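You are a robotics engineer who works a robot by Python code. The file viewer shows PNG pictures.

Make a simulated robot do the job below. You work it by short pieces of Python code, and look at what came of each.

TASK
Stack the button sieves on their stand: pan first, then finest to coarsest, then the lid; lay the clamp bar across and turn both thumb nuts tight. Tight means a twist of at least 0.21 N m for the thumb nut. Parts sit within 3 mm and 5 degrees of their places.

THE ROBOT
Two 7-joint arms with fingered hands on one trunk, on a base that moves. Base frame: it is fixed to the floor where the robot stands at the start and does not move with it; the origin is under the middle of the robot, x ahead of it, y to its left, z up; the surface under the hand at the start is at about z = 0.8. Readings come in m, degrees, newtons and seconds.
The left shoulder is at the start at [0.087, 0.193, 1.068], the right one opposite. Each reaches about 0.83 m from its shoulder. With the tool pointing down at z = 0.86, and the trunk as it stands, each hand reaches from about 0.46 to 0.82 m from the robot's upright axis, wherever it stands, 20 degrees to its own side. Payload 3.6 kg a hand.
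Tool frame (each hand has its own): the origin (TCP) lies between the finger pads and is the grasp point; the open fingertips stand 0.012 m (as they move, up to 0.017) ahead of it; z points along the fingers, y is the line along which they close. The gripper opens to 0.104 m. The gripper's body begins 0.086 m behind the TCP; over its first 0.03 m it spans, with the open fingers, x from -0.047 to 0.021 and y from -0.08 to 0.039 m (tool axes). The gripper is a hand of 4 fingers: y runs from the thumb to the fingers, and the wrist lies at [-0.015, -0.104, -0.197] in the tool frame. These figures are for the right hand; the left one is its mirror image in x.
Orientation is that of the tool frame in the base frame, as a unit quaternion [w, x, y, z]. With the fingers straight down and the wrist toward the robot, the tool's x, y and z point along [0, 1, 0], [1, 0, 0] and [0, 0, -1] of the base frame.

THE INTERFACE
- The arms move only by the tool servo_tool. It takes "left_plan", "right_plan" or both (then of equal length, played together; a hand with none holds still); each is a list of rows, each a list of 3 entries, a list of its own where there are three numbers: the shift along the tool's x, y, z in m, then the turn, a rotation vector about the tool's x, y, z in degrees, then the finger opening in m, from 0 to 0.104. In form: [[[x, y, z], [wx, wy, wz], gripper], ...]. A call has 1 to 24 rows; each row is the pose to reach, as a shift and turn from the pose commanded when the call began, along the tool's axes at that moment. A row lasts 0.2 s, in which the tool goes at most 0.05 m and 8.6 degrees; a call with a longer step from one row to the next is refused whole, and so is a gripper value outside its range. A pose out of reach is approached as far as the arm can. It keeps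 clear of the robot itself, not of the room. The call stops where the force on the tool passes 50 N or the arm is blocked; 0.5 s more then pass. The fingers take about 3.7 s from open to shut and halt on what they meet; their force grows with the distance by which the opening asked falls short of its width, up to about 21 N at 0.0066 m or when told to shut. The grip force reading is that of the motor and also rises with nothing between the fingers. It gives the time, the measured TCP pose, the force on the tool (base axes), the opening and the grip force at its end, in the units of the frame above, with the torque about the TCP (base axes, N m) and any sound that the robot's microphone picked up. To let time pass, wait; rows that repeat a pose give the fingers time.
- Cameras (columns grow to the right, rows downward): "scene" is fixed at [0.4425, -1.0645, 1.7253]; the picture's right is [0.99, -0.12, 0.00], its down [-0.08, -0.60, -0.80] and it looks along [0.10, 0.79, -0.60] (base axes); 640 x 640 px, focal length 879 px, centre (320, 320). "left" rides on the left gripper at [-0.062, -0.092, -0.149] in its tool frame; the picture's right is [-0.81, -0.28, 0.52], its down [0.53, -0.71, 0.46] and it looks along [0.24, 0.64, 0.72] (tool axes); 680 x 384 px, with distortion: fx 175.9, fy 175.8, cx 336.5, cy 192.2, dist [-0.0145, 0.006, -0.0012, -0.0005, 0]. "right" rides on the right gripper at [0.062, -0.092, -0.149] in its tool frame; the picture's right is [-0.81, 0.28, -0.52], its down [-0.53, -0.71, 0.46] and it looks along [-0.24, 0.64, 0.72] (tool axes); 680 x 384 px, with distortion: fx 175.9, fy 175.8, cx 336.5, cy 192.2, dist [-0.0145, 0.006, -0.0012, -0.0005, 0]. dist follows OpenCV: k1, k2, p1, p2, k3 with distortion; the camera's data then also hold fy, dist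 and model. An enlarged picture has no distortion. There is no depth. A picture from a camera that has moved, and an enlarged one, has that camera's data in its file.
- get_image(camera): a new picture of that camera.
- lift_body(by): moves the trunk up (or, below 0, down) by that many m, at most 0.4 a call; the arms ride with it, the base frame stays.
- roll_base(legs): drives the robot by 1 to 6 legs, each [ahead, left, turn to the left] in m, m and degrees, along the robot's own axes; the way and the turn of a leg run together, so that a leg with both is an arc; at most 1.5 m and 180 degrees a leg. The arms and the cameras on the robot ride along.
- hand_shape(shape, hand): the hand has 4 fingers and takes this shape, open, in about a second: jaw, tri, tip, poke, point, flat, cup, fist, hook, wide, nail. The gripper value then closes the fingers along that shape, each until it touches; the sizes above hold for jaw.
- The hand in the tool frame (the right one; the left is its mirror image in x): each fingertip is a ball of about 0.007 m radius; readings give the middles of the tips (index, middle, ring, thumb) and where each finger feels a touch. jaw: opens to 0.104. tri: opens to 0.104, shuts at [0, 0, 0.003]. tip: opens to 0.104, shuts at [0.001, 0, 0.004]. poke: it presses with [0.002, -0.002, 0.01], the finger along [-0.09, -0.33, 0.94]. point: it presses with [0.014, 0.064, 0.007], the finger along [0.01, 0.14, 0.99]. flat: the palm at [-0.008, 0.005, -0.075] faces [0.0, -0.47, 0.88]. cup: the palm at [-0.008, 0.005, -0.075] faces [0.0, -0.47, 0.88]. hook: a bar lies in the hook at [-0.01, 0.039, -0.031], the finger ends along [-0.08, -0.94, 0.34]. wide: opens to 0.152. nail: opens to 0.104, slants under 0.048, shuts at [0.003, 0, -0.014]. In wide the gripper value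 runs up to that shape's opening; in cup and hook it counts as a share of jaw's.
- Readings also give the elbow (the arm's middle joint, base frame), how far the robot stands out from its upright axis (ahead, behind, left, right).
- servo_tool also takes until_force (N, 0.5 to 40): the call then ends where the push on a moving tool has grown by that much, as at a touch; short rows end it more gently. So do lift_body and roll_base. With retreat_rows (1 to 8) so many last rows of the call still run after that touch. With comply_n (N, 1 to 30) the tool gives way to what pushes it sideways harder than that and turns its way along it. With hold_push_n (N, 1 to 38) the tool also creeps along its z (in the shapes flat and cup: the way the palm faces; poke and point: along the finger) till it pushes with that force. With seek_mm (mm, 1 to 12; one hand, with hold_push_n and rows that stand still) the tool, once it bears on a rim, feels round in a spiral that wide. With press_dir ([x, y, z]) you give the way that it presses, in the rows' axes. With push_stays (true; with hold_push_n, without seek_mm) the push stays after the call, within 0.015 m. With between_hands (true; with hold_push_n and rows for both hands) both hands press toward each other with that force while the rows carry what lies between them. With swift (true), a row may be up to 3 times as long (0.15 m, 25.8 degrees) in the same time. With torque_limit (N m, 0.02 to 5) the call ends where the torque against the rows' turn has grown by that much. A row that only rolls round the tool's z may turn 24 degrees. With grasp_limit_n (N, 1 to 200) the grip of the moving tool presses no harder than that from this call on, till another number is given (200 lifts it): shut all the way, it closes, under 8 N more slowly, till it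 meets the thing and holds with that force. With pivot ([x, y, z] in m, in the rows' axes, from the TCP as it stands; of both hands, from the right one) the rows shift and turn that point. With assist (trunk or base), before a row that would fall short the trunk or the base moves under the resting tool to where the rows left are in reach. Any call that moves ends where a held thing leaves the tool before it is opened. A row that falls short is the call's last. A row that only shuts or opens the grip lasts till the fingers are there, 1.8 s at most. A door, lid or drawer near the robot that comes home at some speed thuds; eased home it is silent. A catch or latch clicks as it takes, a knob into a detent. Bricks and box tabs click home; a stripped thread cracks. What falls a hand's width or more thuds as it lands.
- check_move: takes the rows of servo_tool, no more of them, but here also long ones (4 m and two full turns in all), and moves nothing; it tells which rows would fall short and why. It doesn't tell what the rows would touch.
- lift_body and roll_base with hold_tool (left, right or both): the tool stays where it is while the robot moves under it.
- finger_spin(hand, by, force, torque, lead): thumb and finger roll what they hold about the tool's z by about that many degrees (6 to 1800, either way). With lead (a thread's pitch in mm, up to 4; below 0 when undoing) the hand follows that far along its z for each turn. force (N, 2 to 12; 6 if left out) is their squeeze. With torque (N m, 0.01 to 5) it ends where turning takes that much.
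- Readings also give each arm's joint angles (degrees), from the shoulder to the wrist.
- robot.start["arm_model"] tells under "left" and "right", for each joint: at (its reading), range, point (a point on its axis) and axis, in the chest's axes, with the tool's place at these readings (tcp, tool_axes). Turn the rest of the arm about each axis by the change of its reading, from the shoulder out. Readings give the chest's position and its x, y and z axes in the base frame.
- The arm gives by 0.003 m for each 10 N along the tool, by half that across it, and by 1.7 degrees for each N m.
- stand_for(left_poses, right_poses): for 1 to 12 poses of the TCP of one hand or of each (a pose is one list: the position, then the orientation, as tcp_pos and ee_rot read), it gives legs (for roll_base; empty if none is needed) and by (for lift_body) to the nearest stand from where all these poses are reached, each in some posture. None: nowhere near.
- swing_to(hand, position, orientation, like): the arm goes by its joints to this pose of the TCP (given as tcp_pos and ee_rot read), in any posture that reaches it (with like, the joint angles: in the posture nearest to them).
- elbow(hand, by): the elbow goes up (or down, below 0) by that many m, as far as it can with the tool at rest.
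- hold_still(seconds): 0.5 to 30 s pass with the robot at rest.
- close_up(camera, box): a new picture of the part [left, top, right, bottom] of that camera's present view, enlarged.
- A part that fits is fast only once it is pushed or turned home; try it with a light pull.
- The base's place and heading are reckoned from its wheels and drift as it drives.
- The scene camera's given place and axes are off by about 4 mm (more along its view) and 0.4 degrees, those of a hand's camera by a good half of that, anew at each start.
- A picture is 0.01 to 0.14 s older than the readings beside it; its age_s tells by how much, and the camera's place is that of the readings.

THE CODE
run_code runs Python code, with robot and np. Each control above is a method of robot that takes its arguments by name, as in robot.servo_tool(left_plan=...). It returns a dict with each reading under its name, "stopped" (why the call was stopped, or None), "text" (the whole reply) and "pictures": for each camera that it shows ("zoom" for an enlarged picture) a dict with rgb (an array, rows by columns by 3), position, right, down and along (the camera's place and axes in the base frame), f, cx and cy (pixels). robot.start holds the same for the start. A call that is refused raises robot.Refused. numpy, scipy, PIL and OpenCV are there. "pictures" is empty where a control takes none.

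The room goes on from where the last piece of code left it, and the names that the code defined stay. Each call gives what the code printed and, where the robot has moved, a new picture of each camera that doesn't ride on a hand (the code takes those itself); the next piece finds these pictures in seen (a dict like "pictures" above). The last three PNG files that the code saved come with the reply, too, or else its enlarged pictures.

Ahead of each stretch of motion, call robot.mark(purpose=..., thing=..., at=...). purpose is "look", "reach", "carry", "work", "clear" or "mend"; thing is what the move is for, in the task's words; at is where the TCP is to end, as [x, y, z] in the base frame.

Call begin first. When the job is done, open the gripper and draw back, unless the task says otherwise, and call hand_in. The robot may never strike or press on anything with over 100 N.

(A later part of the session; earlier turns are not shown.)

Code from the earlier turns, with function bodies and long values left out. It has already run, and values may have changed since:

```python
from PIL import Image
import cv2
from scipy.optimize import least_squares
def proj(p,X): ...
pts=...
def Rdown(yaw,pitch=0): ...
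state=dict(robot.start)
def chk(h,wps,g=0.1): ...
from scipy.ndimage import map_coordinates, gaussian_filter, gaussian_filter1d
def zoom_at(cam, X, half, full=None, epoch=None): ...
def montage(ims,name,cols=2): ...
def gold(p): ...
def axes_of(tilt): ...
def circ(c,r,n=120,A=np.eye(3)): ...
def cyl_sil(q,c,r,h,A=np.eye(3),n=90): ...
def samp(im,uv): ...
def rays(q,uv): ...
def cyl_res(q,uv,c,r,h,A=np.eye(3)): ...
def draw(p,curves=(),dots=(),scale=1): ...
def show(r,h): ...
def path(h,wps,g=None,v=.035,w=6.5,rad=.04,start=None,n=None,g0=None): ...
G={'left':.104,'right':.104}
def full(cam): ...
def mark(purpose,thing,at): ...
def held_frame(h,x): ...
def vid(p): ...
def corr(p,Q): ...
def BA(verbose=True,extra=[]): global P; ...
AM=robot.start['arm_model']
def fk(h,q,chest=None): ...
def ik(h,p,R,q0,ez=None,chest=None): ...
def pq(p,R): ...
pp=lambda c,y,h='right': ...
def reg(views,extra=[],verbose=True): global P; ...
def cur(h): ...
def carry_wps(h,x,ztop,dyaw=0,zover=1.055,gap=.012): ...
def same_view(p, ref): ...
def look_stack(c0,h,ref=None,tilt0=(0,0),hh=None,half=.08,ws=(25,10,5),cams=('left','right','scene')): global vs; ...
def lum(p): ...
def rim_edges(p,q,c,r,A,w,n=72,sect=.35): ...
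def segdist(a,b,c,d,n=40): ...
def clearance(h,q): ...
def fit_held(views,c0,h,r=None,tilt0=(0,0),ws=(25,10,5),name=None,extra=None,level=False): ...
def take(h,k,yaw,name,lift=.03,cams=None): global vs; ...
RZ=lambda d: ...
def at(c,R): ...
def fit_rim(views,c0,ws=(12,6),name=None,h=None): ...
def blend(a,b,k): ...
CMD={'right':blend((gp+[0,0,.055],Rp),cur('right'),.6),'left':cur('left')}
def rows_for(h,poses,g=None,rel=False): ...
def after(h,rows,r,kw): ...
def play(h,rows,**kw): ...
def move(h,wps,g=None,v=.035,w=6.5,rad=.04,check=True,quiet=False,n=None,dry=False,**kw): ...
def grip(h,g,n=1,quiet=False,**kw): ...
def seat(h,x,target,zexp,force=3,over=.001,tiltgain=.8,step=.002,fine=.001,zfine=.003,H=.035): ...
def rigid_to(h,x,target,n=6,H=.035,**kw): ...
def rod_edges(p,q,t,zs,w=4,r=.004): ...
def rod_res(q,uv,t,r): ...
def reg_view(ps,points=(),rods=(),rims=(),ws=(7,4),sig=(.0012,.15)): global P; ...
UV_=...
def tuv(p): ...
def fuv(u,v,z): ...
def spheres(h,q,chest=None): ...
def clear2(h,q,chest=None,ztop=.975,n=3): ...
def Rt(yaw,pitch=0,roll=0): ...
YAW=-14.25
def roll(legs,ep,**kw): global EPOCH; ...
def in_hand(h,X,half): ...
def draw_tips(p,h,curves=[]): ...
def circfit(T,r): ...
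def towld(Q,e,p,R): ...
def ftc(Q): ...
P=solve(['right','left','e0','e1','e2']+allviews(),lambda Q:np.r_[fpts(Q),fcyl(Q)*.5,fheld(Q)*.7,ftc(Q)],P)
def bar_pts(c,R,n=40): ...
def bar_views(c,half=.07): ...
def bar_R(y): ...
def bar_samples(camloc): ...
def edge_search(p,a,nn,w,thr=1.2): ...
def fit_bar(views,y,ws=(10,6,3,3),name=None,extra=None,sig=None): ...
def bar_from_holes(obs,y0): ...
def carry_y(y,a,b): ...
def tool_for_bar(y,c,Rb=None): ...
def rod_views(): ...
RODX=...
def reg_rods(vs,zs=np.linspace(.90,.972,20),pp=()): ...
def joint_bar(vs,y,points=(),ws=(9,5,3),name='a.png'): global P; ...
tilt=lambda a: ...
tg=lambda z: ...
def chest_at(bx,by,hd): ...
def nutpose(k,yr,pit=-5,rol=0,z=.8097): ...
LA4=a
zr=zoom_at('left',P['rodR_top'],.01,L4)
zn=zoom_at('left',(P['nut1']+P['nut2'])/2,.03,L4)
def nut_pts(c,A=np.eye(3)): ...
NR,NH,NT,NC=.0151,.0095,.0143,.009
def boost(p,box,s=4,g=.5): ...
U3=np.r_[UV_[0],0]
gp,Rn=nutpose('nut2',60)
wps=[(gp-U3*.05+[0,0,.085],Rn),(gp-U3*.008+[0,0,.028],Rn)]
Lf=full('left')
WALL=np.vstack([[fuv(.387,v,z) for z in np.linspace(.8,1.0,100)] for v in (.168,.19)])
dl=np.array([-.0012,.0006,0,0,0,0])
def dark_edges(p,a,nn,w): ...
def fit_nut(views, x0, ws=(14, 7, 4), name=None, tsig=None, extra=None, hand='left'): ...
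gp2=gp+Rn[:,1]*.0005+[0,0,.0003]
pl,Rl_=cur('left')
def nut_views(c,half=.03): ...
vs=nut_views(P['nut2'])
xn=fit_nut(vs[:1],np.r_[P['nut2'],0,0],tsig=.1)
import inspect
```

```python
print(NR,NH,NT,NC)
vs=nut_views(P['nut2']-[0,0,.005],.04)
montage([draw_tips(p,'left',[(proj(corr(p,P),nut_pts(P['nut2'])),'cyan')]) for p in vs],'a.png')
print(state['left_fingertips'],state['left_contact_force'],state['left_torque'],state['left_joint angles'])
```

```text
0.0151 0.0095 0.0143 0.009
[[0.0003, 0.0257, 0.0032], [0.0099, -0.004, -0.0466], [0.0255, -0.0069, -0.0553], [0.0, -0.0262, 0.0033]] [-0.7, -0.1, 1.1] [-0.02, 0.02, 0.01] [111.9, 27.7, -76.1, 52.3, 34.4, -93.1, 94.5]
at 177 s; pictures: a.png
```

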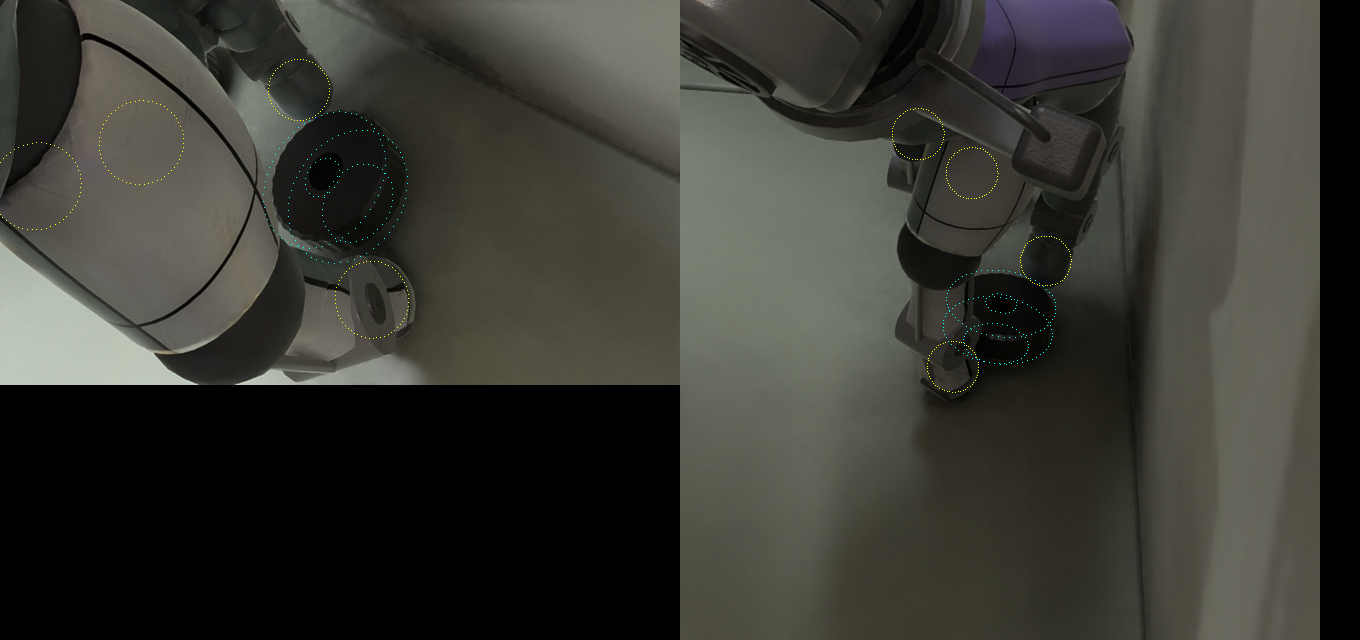

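```python
p0,R0=CMD['left']
r=play('left',rows_for('left',[(p0+[0.0002,0.0005,-.001],R0),(p0+[0.0003,0.0009,-.0018],R0)]),until_force=4); show(r,'left')
p1,Rc=cur('left'); print(p1,[tuv(p1+Rc@t) for t in np.array(state['left_fingertips'])[[0,3]]], Rc.T@(np.r_[P['nut2'][:2],.8095]-p1))
```

```text
stopped: stopped in row 2 (left hand): the force on the tool changed by as much as was asked; the commanded pose now lies on the row's line, as far along as the tool got
  t: 178.1
  left_tcp_pos: [0.8349, 0.042, 0.815]
  left_ee_rot: [0.018, 0.373, 0.927, 0.04]
  left_contact_force: [-0.3, -0.1, 1.0]
  left_torque: [-0.01, 0.01, -0.01]
  left_finger_gap: 0.0357
  left_grip_force: 0.0
  left_shape: tip
  left_fingertips: [[0.0003, 0.0257, 0.0032], [0.0099, -0.004, -0.0466], [0.0255, -0.0069, -0.0553], [0.0, -0.0262, 0.0033]]
  left_touch: [-, -, -, [-0.0041, -0.0306, 0.0125]]
  left_joint angles: [111.8, 27.8, -75.9, 52.4, 34.4, -93.1, 94.4]
  left_elbow: [0.5282, 0.1651, 1.0101]
  left joints allow a turn about the tool's z of: [120.0, -20.0]
  robot x, y, heading: [0.0578, 0.0473, -25.9]
  chest position: [0.1232, 0.0154, 1.0787]
  stopped in row 2 (left hand): the force on the tool changed by as much as was asked; the commanded pose now lies on the row's line, as far along as the tool got
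[0.8352 0.0371 0.8148] [array([0.3638, 0.1908, 0.8139]), array([0.3381, 0.1459, 0.8092])] [-0.0001 -0.0006  0.0053]
at 178 s; pictures: scene
```

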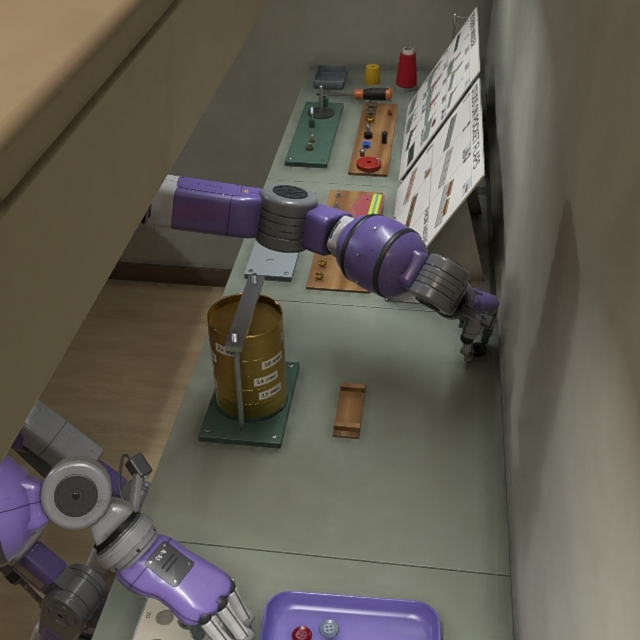

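```python
Rn=Rt(YAW+60,-1.5); gp2=np.r_[P['nut2'][:2],.8099]-Rn@[0,0,.0035]
mark('reach','thumb nut',gp2)
p0,R0=CMD['left']
poses=path('left',[(gp2,Rn)],n=3,start=CMD['left'])
r=play('left',rows_for('left',poses)); show(r,'left')
p1,Rc=cur('left'); print(p1,[tuv(p1+Rc@t) for t in np.array(state['left_fingertips'])[[0,3]]], Rc.T@(np.r_[P['nut2'][:2],.8095]-p1))
vs=nut_views(P['nut2']+[0,0,.01],.05)
montage([draw_tips(p,'left',[(proj(corr(p,P),nut_pts(P['nut2'])),'cyan')]) for p in vs],'a.png')
```

```text
measured - commanded mm [ 0.3 -0.6  1.1] deg [ 0.29 -0.14  0.25]
stopped: None
  t: 178.9
  left_tcp_pos: [0.8351, 0.0412, 0.8147]
  left_ee_rot: [0.005, 0.37, 0.929, 0.015]
  left_contact_force: [-0.2, -0.2, -0.2]
  left_torque: [0.04, 0.02, -0.01]
  left_finger_gap: 0.0361
  left_grip_force: 0.0
  left_shape: tip
  left_fingertips: [[0.0003, 0.0257, 0.0032], [0.0099, -0.004, -0.0466], [0.0255, -0.0069, -0.0553], [0.0004, -0.0274, 0.0033]]
  left_joint angles: [112.2, 27.0, -74.3, 49.2, 36.6, -92.5, 92.2]
  left_elbow: [0.5299, 0.1595, 1.013]
  left joints allow a turn about the tool's z of: [120.0, -10.0]
  robot x, y, heading: [0.0578, 0.0472, -25.9]
  chest position: [0.1233, 0.0153, 1.0787]
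[0.8354 0.0363 0.8145] [array([0.3639, 0.1901, 0.8121]), array([0.3375, 0.144 , 0.8104])] [0.0006 0.0002 0.005 ]
at 179 s; pictures: scene, a.png
```

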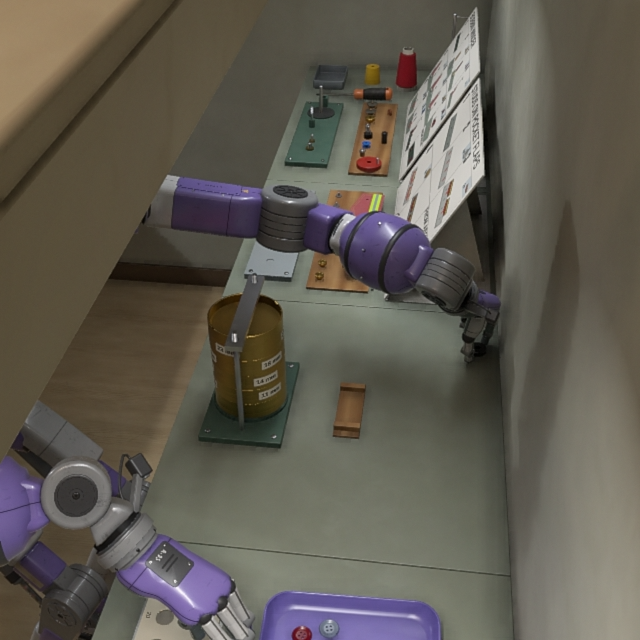

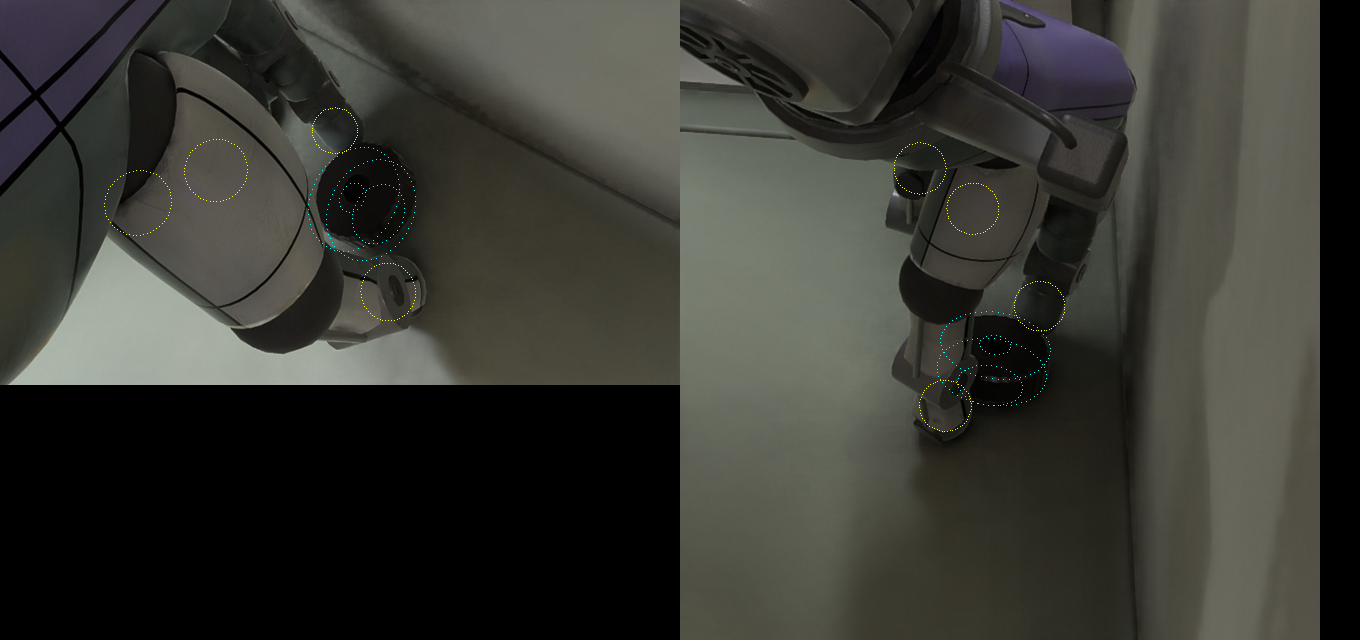

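```python
p0,R0=CMD['left']
tg=(p0+[0.0001,0.0,-.0011],R0)
r=play('left',rows_for('left',[tg]*5,g=[.034,0,0,0,0]),grasp_limit_n=10); show(r,'left')
p1,Rc=cur('left'); print(p1,[tuv(p1+Rc@t) for t in np.array(state['left_fingertips'])[[0,3]]], Rc.T@(np.r_[P['nut2'][:2],.8095]-p1))
vs=nut_views(P['nut2']-[0,0,.005],.035)
montage([draw_tips(p,'left',[(proj(corr(p,P),nut_pts(P['nut2'])),'cyan')]) for p in vs],'a.png')
vs_grip2=vs; pose_grip2=cur('left')
```

```text
measured - commanded mm [-0.8 -0.6 -0.8] deg [ 0.19 -0.09  0.16]
stopped: None
  t: 181.0
  left_tcp_pos: [0.8342, 0.041, 0.8121]
  left_ee_rot: [0.005, 0.37, 0.929, 0.015]
  left_contact_force: [0.0, -0.2, 0.2]
  left_mean force: [-0.08, -0.25, 0.82]
  left_torque: [-0.02, 0.02, 0.0]
  left_finger_gap: 0.0238
  left_grip_force: 10.3
  left_shape: tip
  left_fingertips: [[-0.0001, 0.0183, 0.0043], [0.0085, -0.0039, -0.0569], [0.0247, -0.0049, -0.064], [0.0004, -0.0205, 0.0033]]
  left_touch: [[-0.0012, 0.0132, 0.0038], -, -, [-0.0007, -0.0173, 0.0036]]
  left_joint angles: [112.1, 27.1, -74.3, 49.2, 36.5, -92.4, 92.2]
  left_elbow: [0.5298, 0.1608, 1.0127]
  left joints allow a turn about the tool's z of: [120.0, -10.0]
  robot x, y, heading: [0.0578, 0.0473, -25.9]
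  chest position: [0.1232, 0.0154, 1.0787]
[0.8345 0.0361 0.8119] [array([0.3598, 0.1831, 0.8082]), array([0.3401, 0.1496, 0.808 ])] [0.0001 0.001  0.0025]
at 181 s; pictures: scene, a.png
```

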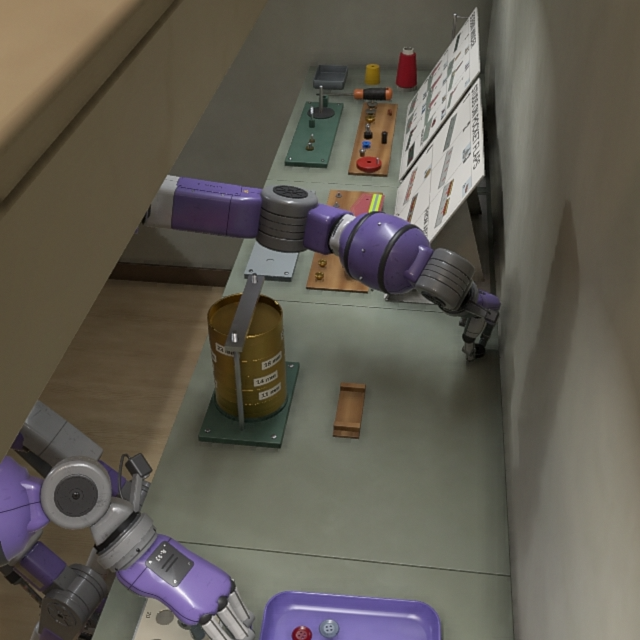

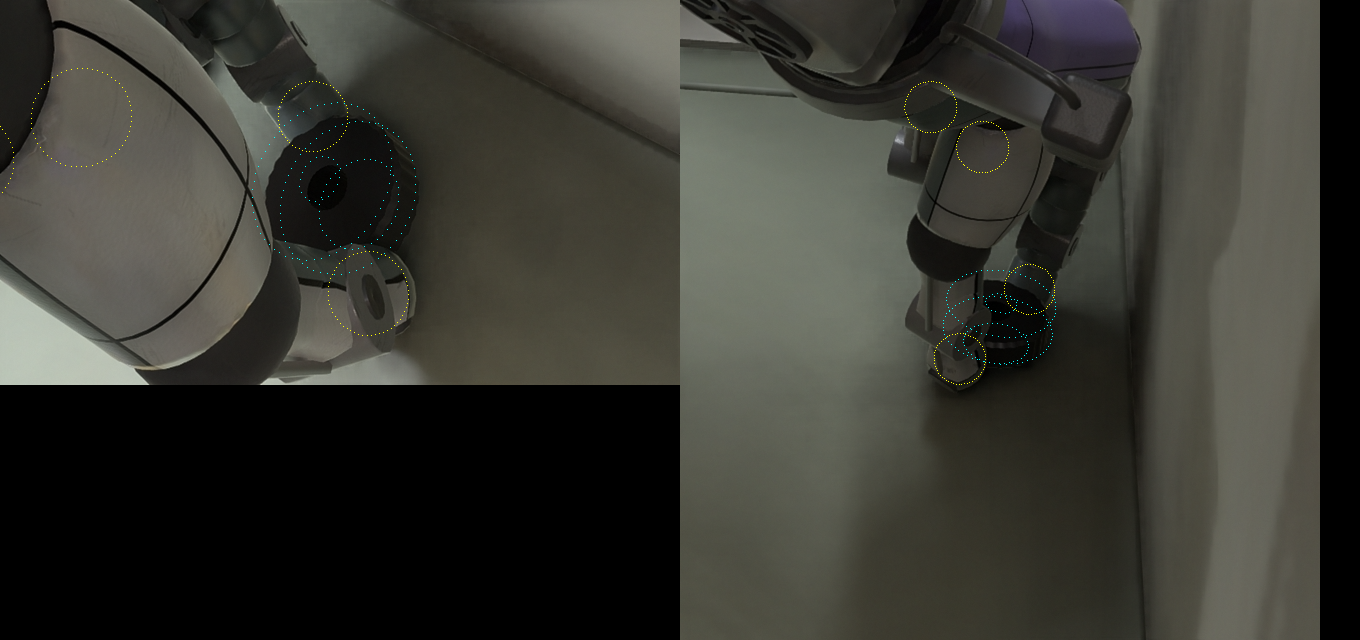

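```python
vs=nut_views(P['nut2']-[0,0,.005],.025)
x=fit_nut(vs,np.r_[P['nut2']+[-.001,-.002,0],0,0],name='a.png')
ims=[]
for p in vs:
    q=corr(p,P); u,v=proj(q,x[:3]-[0,0,.006])[0]
    a=np.clip((p['rgb']/110.)**.7*255,0,255).astype(np.uint8)
    ims.append(Image.fromarray(a).crop((int(u-150),int(v-130),int(u+150),int(v+130))).resize((750,650),Image.BICUBIC))
montage(ims,'b.png')
```

```text
nut top [0.3503 0.1671 0.8121] bottom [0.3484 0.167  0.7979] tilt [1.8 7.4] [(44, 20, 0.33), (37, 18, 0.35)]
at 181 s; pictures: a.png, b.png
```

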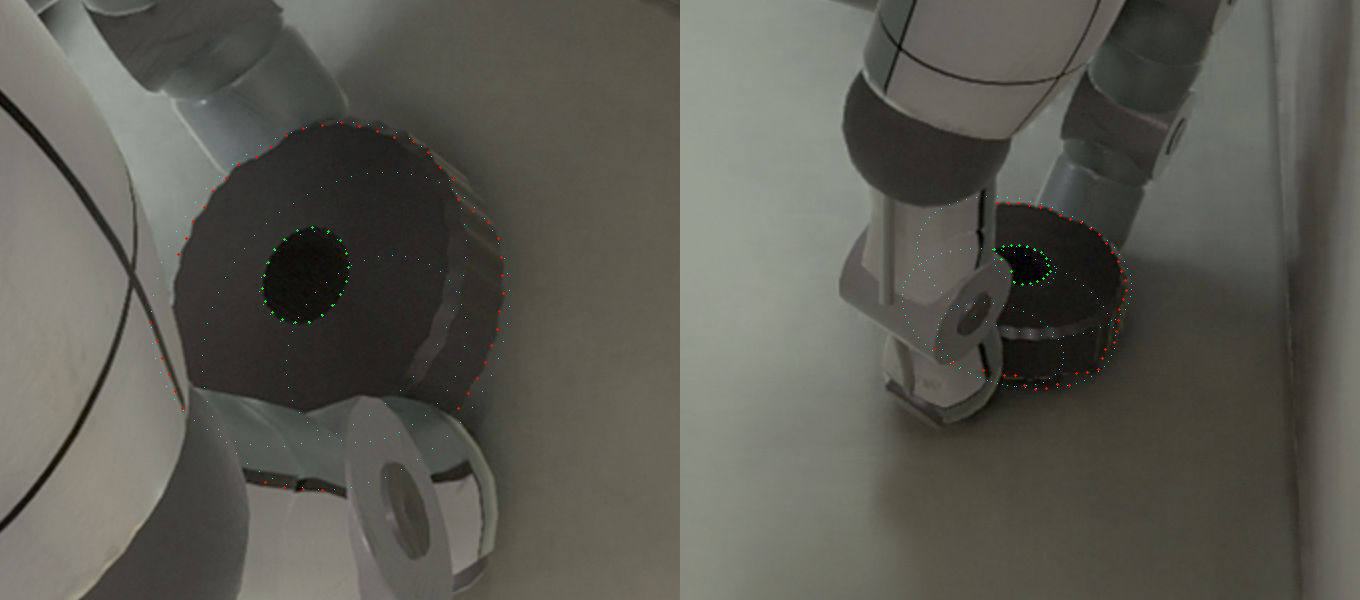

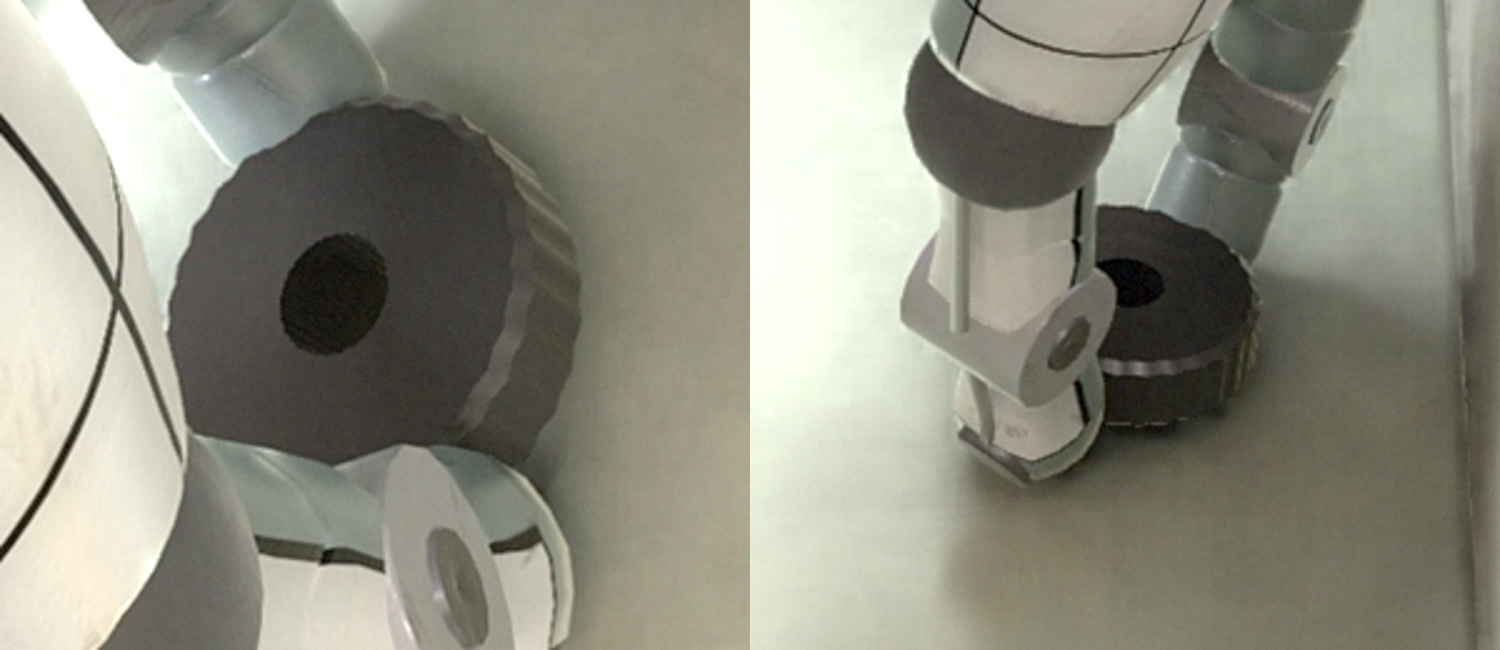

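```python
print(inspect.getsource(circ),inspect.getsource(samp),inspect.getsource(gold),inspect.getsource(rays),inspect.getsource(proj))
NM=dict(R=.0149,Rf=.0141,ch=.0009,H=.0090,rh=.0041)
def ring(c,A,r,z,az):  # az in rad, world azimuth in nut frame
    return c+np.c_[r*np.cos(az),r*np.sin(az),np.full(len(az),z)]@A.T
def nut_feats(q,x,m,az):
    # returns list of (name, pts3d, az, polarity)
    c=x[:3]; A=axes_of(x[3:5]); v=A.T@(q['position']-c); a0=np.arctan2(v[1],v[0]); th=np.arctan2(np.hypot(v[0],v[1]),v[2])
    d=np.cos(az-a0); out=[]
    k=(m['R']-m['Rf'])/m['ch']/np.tan(th)   # chamfer hidden where -d>k
    out.append(('hole',m['rh'],0,np.ones(len(az),bool),1))
    out.append(('topfar',m['Rf'],0,-d>k,1))
    out.append(('chfar',m['R'],-m['ch'],(d<-.05)&(-d<=k),1))
    out.append(('bot',m['R'],-m['H'],d>.05,1))
    out.append(('topnear',m['Rf'],0,d>.3,1))
    out.append(('chnear',m['R'],-m['ch'],d>.3,-1))
    return out
def rz_of(n,m): return {'hole':(m['rh'],0),'topfar':(m['Rf'],0),'topnear':(m['Rf'],0),'chfar':(m['R'],-m['ch']),'chnear':(m['R'],-m['ch']),'bot':(m['R'],-m['H'])}[n]
def nut_edges(p,q,x,m,w,mask=None,skip=()):
    az=np.linspace(0,2*np.pi,90,endpoint=False); c=x[:3]; A=axes_of(x[3:5]); E=[]
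    Lg=np.log(p['rgb'].astype(float).mean(2)+8)
    for n,r,z,ok,pol in nut_feats(q,x,m,az):
        if n in skip or not ok.any(): continue
        a_=az[ok][::(3 if n=='hole' else 1)]
        a=proj(q,ring(c,A,r,z,a_)); t=proj(q,ring(c,A,r,z,a_+.01))-a; t/=np.linalg.norm(t,axis=1)[:,None]
        nn=np.c_[t[:,1],-t[:,0]]; nn*=np.sign(((a-proj(q,c+A[:,2]*z))*nn).sum(1))[:,None]
        ww=min(w,4) if 'near' in n else w
        s=np.arange(-ww,ww+.01,.25); U=a[:,None]+s[None,:,None]*nn[:,None]
        L=sum(samp(Lg,U+k*t[:,None]) for k in(-1,0,1))/3
        gr=gaussian_filter1d(L,2.5,axis=1,order=1)*4*pol
        i=(gr*np.exp(-.3*(s/ww)**2)).argmax(1); k=np.arange(len(a)); uv=U[k,i]
        ins=np.stack([samp(p['rgb'][...,cc].astype(float),uv-2.5*nn) for cc in range(3)],1)
        good=(gr[k,i]>(.03 if 'near' in n else .06))&(i>0)&(i<len(s)-1)&(ins[:,1]<95)
        if mask is not None:
            good&=np.array([not any(cv2.pointPolygonTest(np.array(mk,np.float32),(float(u),float(v)),False)>=0 for mk in mask) for u,v in uv])
        if good.any(): E.append((n,uv[good]))
    return E
def fit_nut2(views,x0,masks=None,free=(),ws=(8,4,3),name=None,tsig=30,skips=None,extra=None,quiet=False,half=130):
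    m=dict(NM); x=np.r_[x0[:5],[m[k] for k in free]]; qs=[corr(p,P) for p in views]; masks=masks or [None]*len(views); skips=skips or [()]*len(views)
    off=np.zeros(3)
    def M(x): return {**m,**{k:x[5+i] for i,k in enumerate(free)}}
    x=np.r_[x,0,0,0]
    def X(x,i): return np.r_[x[:3]+(x[-3:] if views[i]['cam']=='scene' else 0),x[3:5]]
    for j,w in enumerate(ws):
        Es=[nut_edges(p,q,X(x,i),M(x),w,mk,tuple(sk)+(('topnear','chnear') if j==0 else ())) for i,(p,q,mk,sk) in enumerate(zip(views,qs,masks,skips))]
        def f(x):
            A=axes_of(x[3:5]); r=[]
            for i,(q,E) in enumerate(zip(qs,Es)):
                for n,uv in E:
                    rr,z=rz_of(n,M(x)); r.append(cyl_res(q,uv,X(x,i)[:3]+A[:,2]*z,rr,1e-7,A)/(.00012 if n=='hole' else .0002))
            return np.concatenate(r+[np.repeat((x[3:5]-x0[3:5])/(np.radians(tsig)*5),25),np.repeat(x[-3:]/(.0002*5),25),np.array([(x[5+i]-m[k])/.001 for i,k in enumerate(free)])])
        x=least_squares(f,x,loss='soft_l1' if j==0 else 'cauchy',x_scale=[1e-3]*3+[5e-2]*2+[1e-3]*(len(free)+3)).x
    A=axes_of(x[3:5])
    if not quiet: print('top',x[:3].round(4),'uv',tuv(x[:3]),'tilt',np.degrees(x[3:5]).round(1),{k:round(M(x)[k]*1000,2) for k in free},'scene off',(x[-3:]*1000).round(2),'med res',np.median(abs(f(x))).round(2),[[(n,len(uv)) for n,uv in E] for E in Es])
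    if name:
        ims=[]; az=np.linspace(0,2*np.pi,120)
        for i,(p,q,E) in enumerate(zip(views,qs,Es)):
            p2=dict(p); p2['rgb']=np.clip((p['rgb']/150.)**.7*255,0,255).astype(np.uint8); c=X(x,i)[:3]
            cs=[(proj(q,ring(c,A,r,z,az[ok])),'cyan') for n,r,z,ok,_ in nut_feats(q,X(x,i),M(x),az) if ok.any()]
            if extra is not None: cs.append((proj(q,extra),'magenta'))
            im=draw(p2,cs,[(uv,'lime' if 'near' in n else 'red') for n,uv in E],3)
            u,v=proj(q,c-[0,0,.006])[0]*3; ims.append(im.crop((int(u-3*half),int(v-3*half),int(u+3*half),int(v+3*half))))
        montage(ims,name)
    return x[:5],M(x),x[-3:]
def crop2px(p,x,pts,sc=2.5,o=(150,130)):
    u,v=proj(corr(p,P),x[:3]-[0,0,.006])[0]; return np.array(pts)/sc+[int(u-o[0]),int(v-o[1])]
mkL=[crop2px(vs[0],x,[(0,0),(90,50),(160,200),(180,330),(200,420),(330,452),(400,432),(500,440),(600,520),(600,650),(0,650)])]
mkS=[crop2px(vs[1],x,[(100,0),(380,0),(370,180),(358,260),(378,310),(365,380),(365,440),(300,520),(100,520)])]
x_,m_,o_=fit_nut2(vs,x,[mkL,mkS],free=('R','Rf','ch','H','rh'),name='a.png')
fit_nut2(vs[:1],x_,[mkL],free=('Rf','ch','H','rh'))
fit_nut2(vs[1:],x_,[mkS],free=('Rf','ch','H','rh'))
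```

```text
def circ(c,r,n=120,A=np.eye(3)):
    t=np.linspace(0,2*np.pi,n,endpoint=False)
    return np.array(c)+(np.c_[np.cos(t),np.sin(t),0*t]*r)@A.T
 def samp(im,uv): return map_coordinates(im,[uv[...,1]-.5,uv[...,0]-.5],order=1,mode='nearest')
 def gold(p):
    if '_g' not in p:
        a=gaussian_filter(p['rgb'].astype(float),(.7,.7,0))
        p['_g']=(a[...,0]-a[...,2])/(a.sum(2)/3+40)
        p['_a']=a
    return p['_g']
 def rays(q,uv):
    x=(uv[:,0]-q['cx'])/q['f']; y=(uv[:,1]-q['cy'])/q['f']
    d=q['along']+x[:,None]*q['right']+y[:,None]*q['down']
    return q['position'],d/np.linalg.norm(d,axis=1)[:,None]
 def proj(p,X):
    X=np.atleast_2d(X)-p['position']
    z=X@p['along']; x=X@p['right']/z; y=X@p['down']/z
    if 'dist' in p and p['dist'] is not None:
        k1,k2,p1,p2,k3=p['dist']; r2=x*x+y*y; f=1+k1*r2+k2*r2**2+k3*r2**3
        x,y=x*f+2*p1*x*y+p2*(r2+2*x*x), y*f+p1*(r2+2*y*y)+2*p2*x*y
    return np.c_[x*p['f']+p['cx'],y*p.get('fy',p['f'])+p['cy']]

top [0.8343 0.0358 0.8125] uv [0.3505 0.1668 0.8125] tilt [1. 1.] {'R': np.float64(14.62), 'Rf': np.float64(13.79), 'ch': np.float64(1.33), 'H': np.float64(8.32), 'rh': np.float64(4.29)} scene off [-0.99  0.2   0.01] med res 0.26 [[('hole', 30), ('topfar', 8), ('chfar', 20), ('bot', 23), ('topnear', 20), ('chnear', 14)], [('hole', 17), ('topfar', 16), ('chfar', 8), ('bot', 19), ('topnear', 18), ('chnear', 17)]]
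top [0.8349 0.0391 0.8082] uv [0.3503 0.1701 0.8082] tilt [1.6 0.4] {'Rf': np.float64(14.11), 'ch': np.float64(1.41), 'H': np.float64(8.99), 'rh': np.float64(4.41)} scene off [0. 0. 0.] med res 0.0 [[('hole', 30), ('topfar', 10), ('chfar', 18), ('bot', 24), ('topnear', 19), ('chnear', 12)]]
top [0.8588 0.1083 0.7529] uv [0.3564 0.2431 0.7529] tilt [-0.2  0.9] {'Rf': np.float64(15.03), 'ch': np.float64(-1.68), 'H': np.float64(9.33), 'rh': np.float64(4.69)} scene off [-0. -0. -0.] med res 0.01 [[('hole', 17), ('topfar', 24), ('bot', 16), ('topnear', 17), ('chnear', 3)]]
at 181 s; pictures: a.png
```

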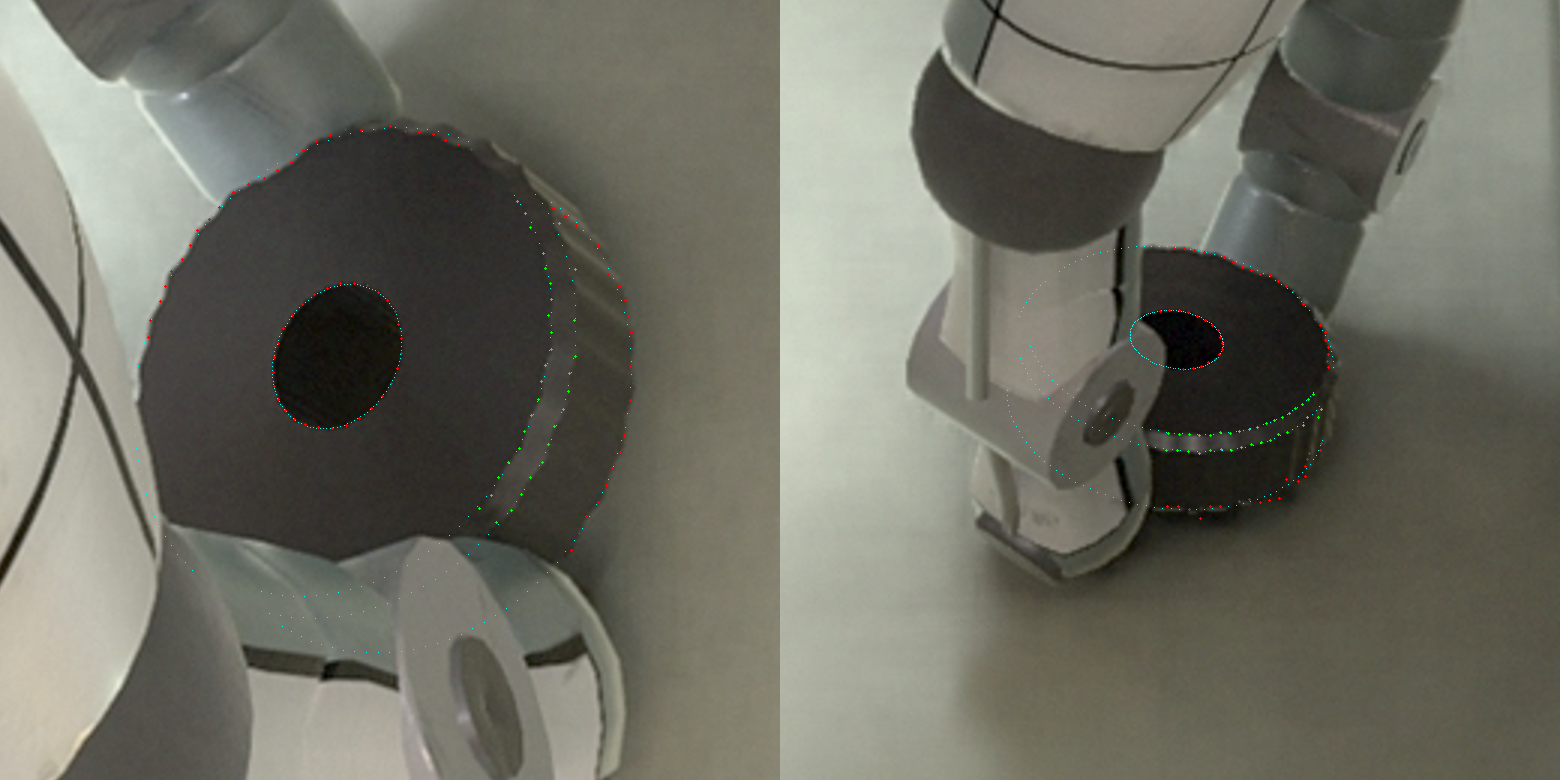

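```python
NM.update(R=.0146,Rf=.0138,ch=.00133,H=.0084,rh=.0043)
x_,m_,o_=fit_nut2(vs,x_,[mkL,mkS])
ct,Rl=held_frame('left',x_); print(ct,Rl)
p1,Rc=cur('left'); nt_tool=Rc.T@axes_of(x_[3:])[:,2]; print('nut axis in tool',nt_tool)
# thumb mask as rays in the tool frame
qL=corr(vs[0],P); o,d=rays(qL,mkL[0]); MKT=(o+d*.18-p1)@Rc
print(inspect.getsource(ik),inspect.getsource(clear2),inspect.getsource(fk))
print(P['rodR_top'],P['rodL_top'])
```

```text
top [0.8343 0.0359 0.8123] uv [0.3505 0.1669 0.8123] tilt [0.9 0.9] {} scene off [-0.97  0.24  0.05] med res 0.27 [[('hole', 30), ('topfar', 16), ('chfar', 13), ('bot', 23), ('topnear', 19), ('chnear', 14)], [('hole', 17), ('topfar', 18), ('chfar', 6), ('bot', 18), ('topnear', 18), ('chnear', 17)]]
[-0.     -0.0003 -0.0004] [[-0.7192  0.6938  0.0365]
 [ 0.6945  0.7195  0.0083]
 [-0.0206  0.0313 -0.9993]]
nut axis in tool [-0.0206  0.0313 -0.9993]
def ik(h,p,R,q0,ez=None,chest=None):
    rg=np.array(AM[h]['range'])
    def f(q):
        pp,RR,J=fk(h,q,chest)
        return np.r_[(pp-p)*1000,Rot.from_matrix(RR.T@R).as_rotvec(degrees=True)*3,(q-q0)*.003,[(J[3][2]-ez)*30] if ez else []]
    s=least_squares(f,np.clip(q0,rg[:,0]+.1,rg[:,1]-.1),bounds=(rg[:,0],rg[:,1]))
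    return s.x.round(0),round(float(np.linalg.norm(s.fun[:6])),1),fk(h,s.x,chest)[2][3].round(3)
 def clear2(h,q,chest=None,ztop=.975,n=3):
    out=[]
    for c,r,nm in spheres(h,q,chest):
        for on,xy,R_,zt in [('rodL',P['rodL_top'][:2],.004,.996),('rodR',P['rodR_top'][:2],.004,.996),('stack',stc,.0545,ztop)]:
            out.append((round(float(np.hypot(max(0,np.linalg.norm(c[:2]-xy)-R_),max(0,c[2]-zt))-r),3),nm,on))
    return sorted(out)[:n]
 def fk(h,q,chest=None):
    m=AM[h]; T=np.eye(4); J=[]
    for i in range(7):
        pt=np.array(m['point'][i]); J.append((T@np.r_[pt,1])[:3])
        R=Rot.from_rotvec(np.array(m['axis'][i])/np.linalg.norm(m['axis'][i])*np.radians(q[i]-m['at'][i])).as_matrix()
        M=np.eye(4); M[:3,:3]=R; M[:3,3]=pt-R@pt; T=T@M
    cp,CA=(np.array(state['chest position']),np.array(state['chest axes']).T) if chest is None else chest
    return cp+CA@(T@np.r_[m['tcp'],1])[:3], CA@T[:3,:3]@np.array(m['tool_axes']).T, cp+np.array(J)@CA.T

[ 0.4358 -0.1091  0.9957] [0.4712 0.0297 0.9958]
at 181 s; pictures: none, as the robot has not moved
```

```python
p0,R0=CMD['left']
Rr=Rdown(-45); hovR=np.r_[P['rodR_top'][:2],.9957+.0135+.013]
wps=[(p0+[0,0,.03]-U3*.006,R0),(p0-U3*.06+[0,0,.10],Rt(YAW+52,-2)),(hovR+[.12,.05,.025],Rdown(-15)),(hovR+[0,0,.012],Rr),(hovR,Rr)]
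poses=path('left',wps,v=.035,w=7.3,start=CMD['left']); print(len(poses))
q=np.array(state['left_joint angles'])
for p,R in poses:
    q,e,el=ik('left',p,R,q); print(p.round(3),q,e,el,clear2('left',q,ztop=.982,n=2))
move('left',wps,v=.035,w=7.3,dry=True)
```

```text
18
[0.833 0.037 0.824] [113.  27. -74.  51.  37. -94.  92.] 0.0 [0.531 0.163 1.017] [(0.08, 'elbow', 'rodL'), (0.102, 'elbow', 'stack')]
[0.826 0.039 0.845] [114.  30. -74.  56.  37. -97.  92.] 0.0 [0.533 0.174 1.025] [(0.096, 'elbow', 'rodL'), (0.119, 'elbow', 'stack')]
[0.806 0.044 0.873] [ 115.   35.  -73.   68.   39. -102.   92.] 0.0 [0.533 0.203 1.032] [(0.122, 'elbow', 'rodL'), (0.125, 'fore0.12', 'rodL')]
[0.785 0.047 0.9  ] [ 116.   39.  -72.   77.   41. -106.   91.] 0.0 [0.532 0.225 1.04 ] [(0.123, 'fore0.12', 'rodL'), (0.128, 'fore0.16', 'rodL')]
[0.761 0.042 0.921] [ 117.   42.  -70.   86.   43. -109.   90.] 0.0 [0.529 0.241 1.047] [(0.12, 'fore0.12', 'rodL'), (0.129, 'fore0.16', 'rodL')]
[0.734 0.03  0.939] [ 118.   44.  -69.   94.   46. -111.   88.] 0.0 [0.528 0.25  1.051] [(0.116, 'fore0.12', 'rodL'), (0.125, 'fore0.09', 'rodL')]
[0.707 0.016 0.955] [ 119.   44.  -68.  100.   49. -112.   87.] 0.0 [0.527 0.255 1.056] [(0.109, 'fore0.12', 'rodL'), (0.118, 'fore0.09', 'rodL')]
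[0.679 0.002 0.972] [ 121.   45.  -66.  105.   52. -113.   85.] 0.0 [0.527 0.256 1.063] [(0.117, 'fore0.12', 'rodL'), (0.125, 'fore0.09', 'rodL')]
[ 0.652 -0.011  0.989] [ 122.   44.  -65.  110.   55. -114.   83.] 0.0 [0.527 0.254 1.07 ] [(0.11, 'thumb', 'stack'), (0.112, 'fore0.12', 'rodL')]
[ 0.625 -0.025  1.005] [ 124.   43.  -63.  114.   59. -115.   82.] 0.0 [0.528 0.249 1.079] [(0.103, 'thumb', 'stack'), (0.119, 'fore0.12', 'rodL')]
[ 0.597 -0.038  1.022] [ 127.   42.  -63.  116.   64. -115.   81.] 0.0 [0.529 0.242 1.09 ] [(0.103, 'thumb', 'stack'), (0.124, 'thumb', 'rodL')]
[ 0.57  -0.052  1.037] [ 129.   40.  -61.  118.   68. -115.   80.] 0.0 [0.53  0.233 1.1  ] [(0.112, 'thumb', 'stack'), (0.128, 'thumb', 'rodL')]
[ 0.542 -0.065  1.044] [ 129.   38.  -59.  121.   71. -114.   78.] 0.0 [0.531 0.224 1.105] [(0.114, 'thumb', 'stack'), (0.127, 'thumb', 'rodR')]
[ 0.513 -0.077  1.043] [ 129.   36.  -58.  124.   74. -113.   77.] 0.0 [0.532 0.214 1.104] [(0.112, 'thumb', 'rodR'), (0.113, 'thumb', 'stack')]
[ 0.484 -0.089  1.039] [ 129.   34.  -57.  127.   76. -111.   76.] 0.0 [0.533 0.203 1.103] [(0.104, 'thumb', 'rodR'), (0.112, 'thumb', 'stack')]
[ 0.455 -0.101  1.036] [ 129.   32.  -56.  130.   78. -109.   75.] 0.0 [0.534 0.189 1.103] [(0.101, 'thumb', 'rodR'), (0.108, 'kn', 'rodR')]
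[ 0.437 -0.109  1.033] [ 128.   30.  -56.  131.   78. -108.   74.] 0.0 [0.534 0.181 1.103] [(0.095, 'thumb', 'rodR'), (0.099, 'kn', 'rodR')]
[ 0.436 -0.109  1.022] [ 127.   30.  -57.  132.   77. -108.   75.] 0.0 [0.535 0.18  1.095] [(0.086, 'thumb', 'rodR'), (0.089, 'kn', 'rodR')]
18 every row is in reach
at 181 s; pictures: scene
```

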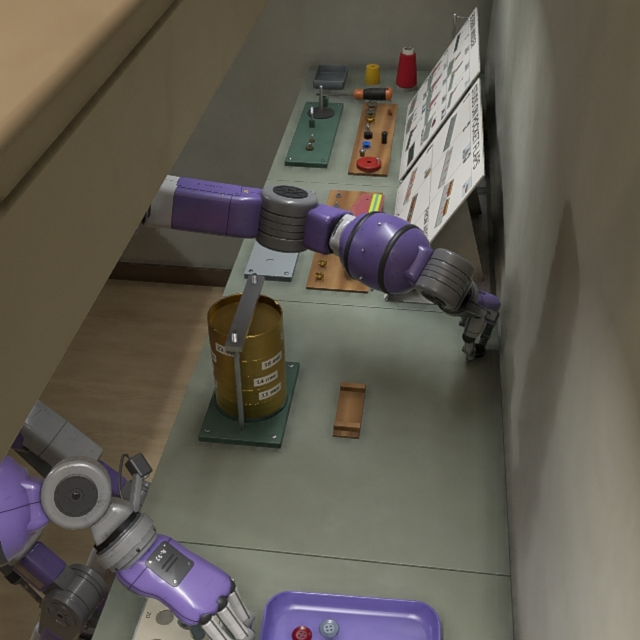

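```python
print(AM['left']['range'])
mark('carry','thumb nut',np.r_[P['rodR_top'][:2],1.009])
r=move('left',wps,v=.035,w=7.3,n=23)
p1,Rc=cur('left'); c=p1+Rc@ct; print(p1,c)
vs=nut_views(c-[0,0,.015],.035)
montage([draw_tips(p,'left',[(proj(corr(p,P),nut_pts(c)),'cyan'),(proj(corr(p,P),RODX),'magenta')]) for p in vs],'a.png')
```

```text
[[-66.0, 170.0], [-23.0, 147.0], [-147.0, 147.0], [2.0, 144.0], [-164.0, 164.0], [-115.0, 115.0], [-172.0, 172.0]]
  measured - commanded mm [-0.6  0.8  0.8] deg [-0.18  0.42 -0.28]
stopped: None
  t: 185.9
  left_tcp_pos: [0.4364, -0.1074, 1.0232]
  left_ee_rot: [0.0, 0.923, 0.385, -0.004]
  left_contact_force: [-0.7, -0.8, -0.5]
  left_torque: [0.0, 0.02, 0.0]
  left_finger_gap: 0.0238
  left_grip_force: 9.8
  left_shape: tip
  left_fingertips: [[-0.0001, 0.0183, 0.0043], [0.0093, -0.0024, -0.0582], [0.025, -0.0052, -0.0654], [0.0004, -0.0205, 0.0033]]
  left_touch: [[-0.0014, 0.0133, 0.004], -, -, [0.0011, -0.0159, 0.0031]]
  left_joint angles: [139.7, 36.2, -70.5, 132.2, 82.4, -94.6, 77.2]
  left_elbow: [0.5236, 0.2145, 1.1479]
  left joints allow a turn about the tool's z of: [220.0, -110.0]
  robot x, y, heading: [0.0578, 0.0473, -25.9]
  chest position: [0.1223, 0.0161, 1.08]
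[ 0.4352 -0.1084  1.023 ] [ 0.435  -0.1082  1.0234]
at 186 s; pictures: scene, a.png
```

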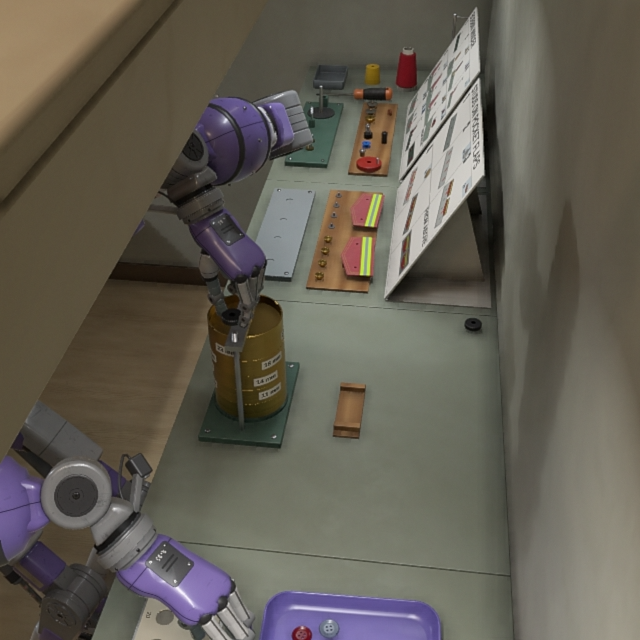

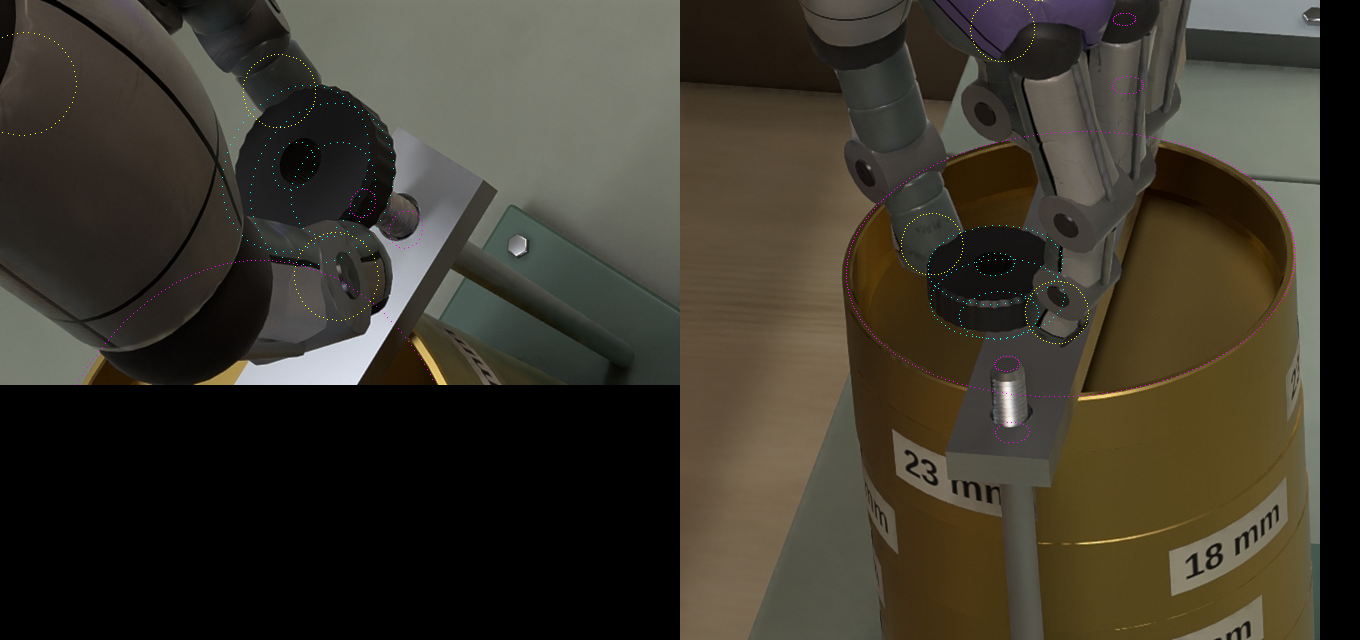

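```python
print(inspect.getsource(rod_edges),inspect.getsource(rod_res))
pL=vs[0]; qL=corr(pL,P)
for k in ['screw_nearL','screw_farL','screw_nearR','screw_farR']: print(k,proj(qL,P[k]))
v2=nut_views(c-[0,0,.010],.025)
def thumb_mask(p): 
    p1,Rc=cur('left'); return proj(corr(p,P),p1+MKT@Rc.T)
def idx_mask(p,k=0):
    p1,Rc=cur('left'); t=np.array(state['left_fingertips'][k]); 
    sp=np.array([[a,b,cc] for a in(-1,0,1) for b in(-1,0,1) for cc in(-1,0,1) if (a,b,cc)!=(0,0,0)],float); sp/=np.linalg.norm(sp,axis=1)[:,None]
    X=np.r_[t+sp*.0078,t+[0,0.002*np.sign(t[1]),-.025]+sp*.009]
    return cv2.convexHull(proj(corr(p,P),p1+X@Rc.T).astype(np.float32))[:,0]
xh,_,oh=fit_nut2(v2,np.r_[c,0,0],[[thumb_mask(v2[0])],[idx_mask(v2[1])]],name='a.png',extra=RODX)
print('in tool',Rc.T@(xh[:3]-p1),Rc.T@axes_of(xh[3:])[:,2])
x1,_,_=fit_nut2(v2[:1],xh,[[thumb_mask(v2[0])]]); print('in tool',Rc.T@(x1[:3]-p1),Rc.T@axes_of(x1[3:])[:,2])
```

```text
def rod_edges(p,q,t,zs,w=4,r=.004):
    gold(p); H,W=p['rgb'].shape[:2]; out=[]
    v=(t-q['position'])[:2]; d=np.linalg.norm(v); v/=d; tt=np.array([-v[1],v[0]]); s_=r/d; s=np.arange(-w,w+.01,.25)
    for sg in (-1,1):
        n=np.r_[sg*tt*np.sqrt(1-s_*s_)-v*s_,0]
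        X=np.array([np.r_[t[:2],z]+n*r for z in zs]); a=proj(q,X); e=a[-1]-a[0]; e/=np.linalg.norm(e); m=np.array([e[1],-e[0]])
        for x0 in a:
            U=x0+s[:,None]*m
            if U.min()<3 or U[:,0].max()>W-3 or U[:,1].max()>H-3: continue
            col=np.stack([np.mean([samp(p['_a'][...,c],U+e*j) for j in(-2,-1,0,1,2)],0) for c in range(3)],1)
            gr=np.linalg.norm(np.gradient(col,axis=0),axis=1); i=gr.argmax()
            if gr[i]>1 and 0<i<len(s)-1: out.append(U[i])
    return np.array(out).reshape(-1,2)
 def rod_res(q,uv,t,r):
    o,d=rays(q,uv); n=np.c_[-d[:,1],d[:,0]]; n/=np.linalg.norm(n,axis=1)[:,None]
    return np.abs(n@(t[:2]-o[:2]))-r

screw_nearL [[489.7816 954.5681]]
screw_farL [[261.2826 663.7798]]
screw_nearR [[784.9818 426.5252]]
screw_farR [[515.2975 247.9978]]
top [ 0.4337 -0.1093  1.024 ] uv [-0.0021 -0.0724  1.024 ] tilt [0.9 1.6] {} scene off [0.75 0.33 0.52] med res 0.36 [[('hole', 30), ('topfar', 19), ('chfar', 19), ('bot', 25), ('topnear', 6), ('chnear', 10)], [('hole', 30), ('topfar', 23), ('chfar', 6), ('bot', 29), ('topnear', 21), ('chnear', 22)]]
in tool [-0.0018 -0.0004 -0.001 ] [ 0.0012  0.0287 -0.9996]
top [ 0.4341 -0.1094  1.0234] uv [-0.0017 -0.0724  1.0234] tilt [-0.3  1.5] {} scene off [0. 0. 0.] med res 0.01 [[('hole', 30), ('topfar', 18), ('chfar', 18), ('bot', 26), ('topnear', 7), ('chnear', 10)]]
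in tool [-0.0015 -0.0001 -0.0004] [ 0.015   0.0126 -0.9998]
at 186 s; pictures: a.png
```

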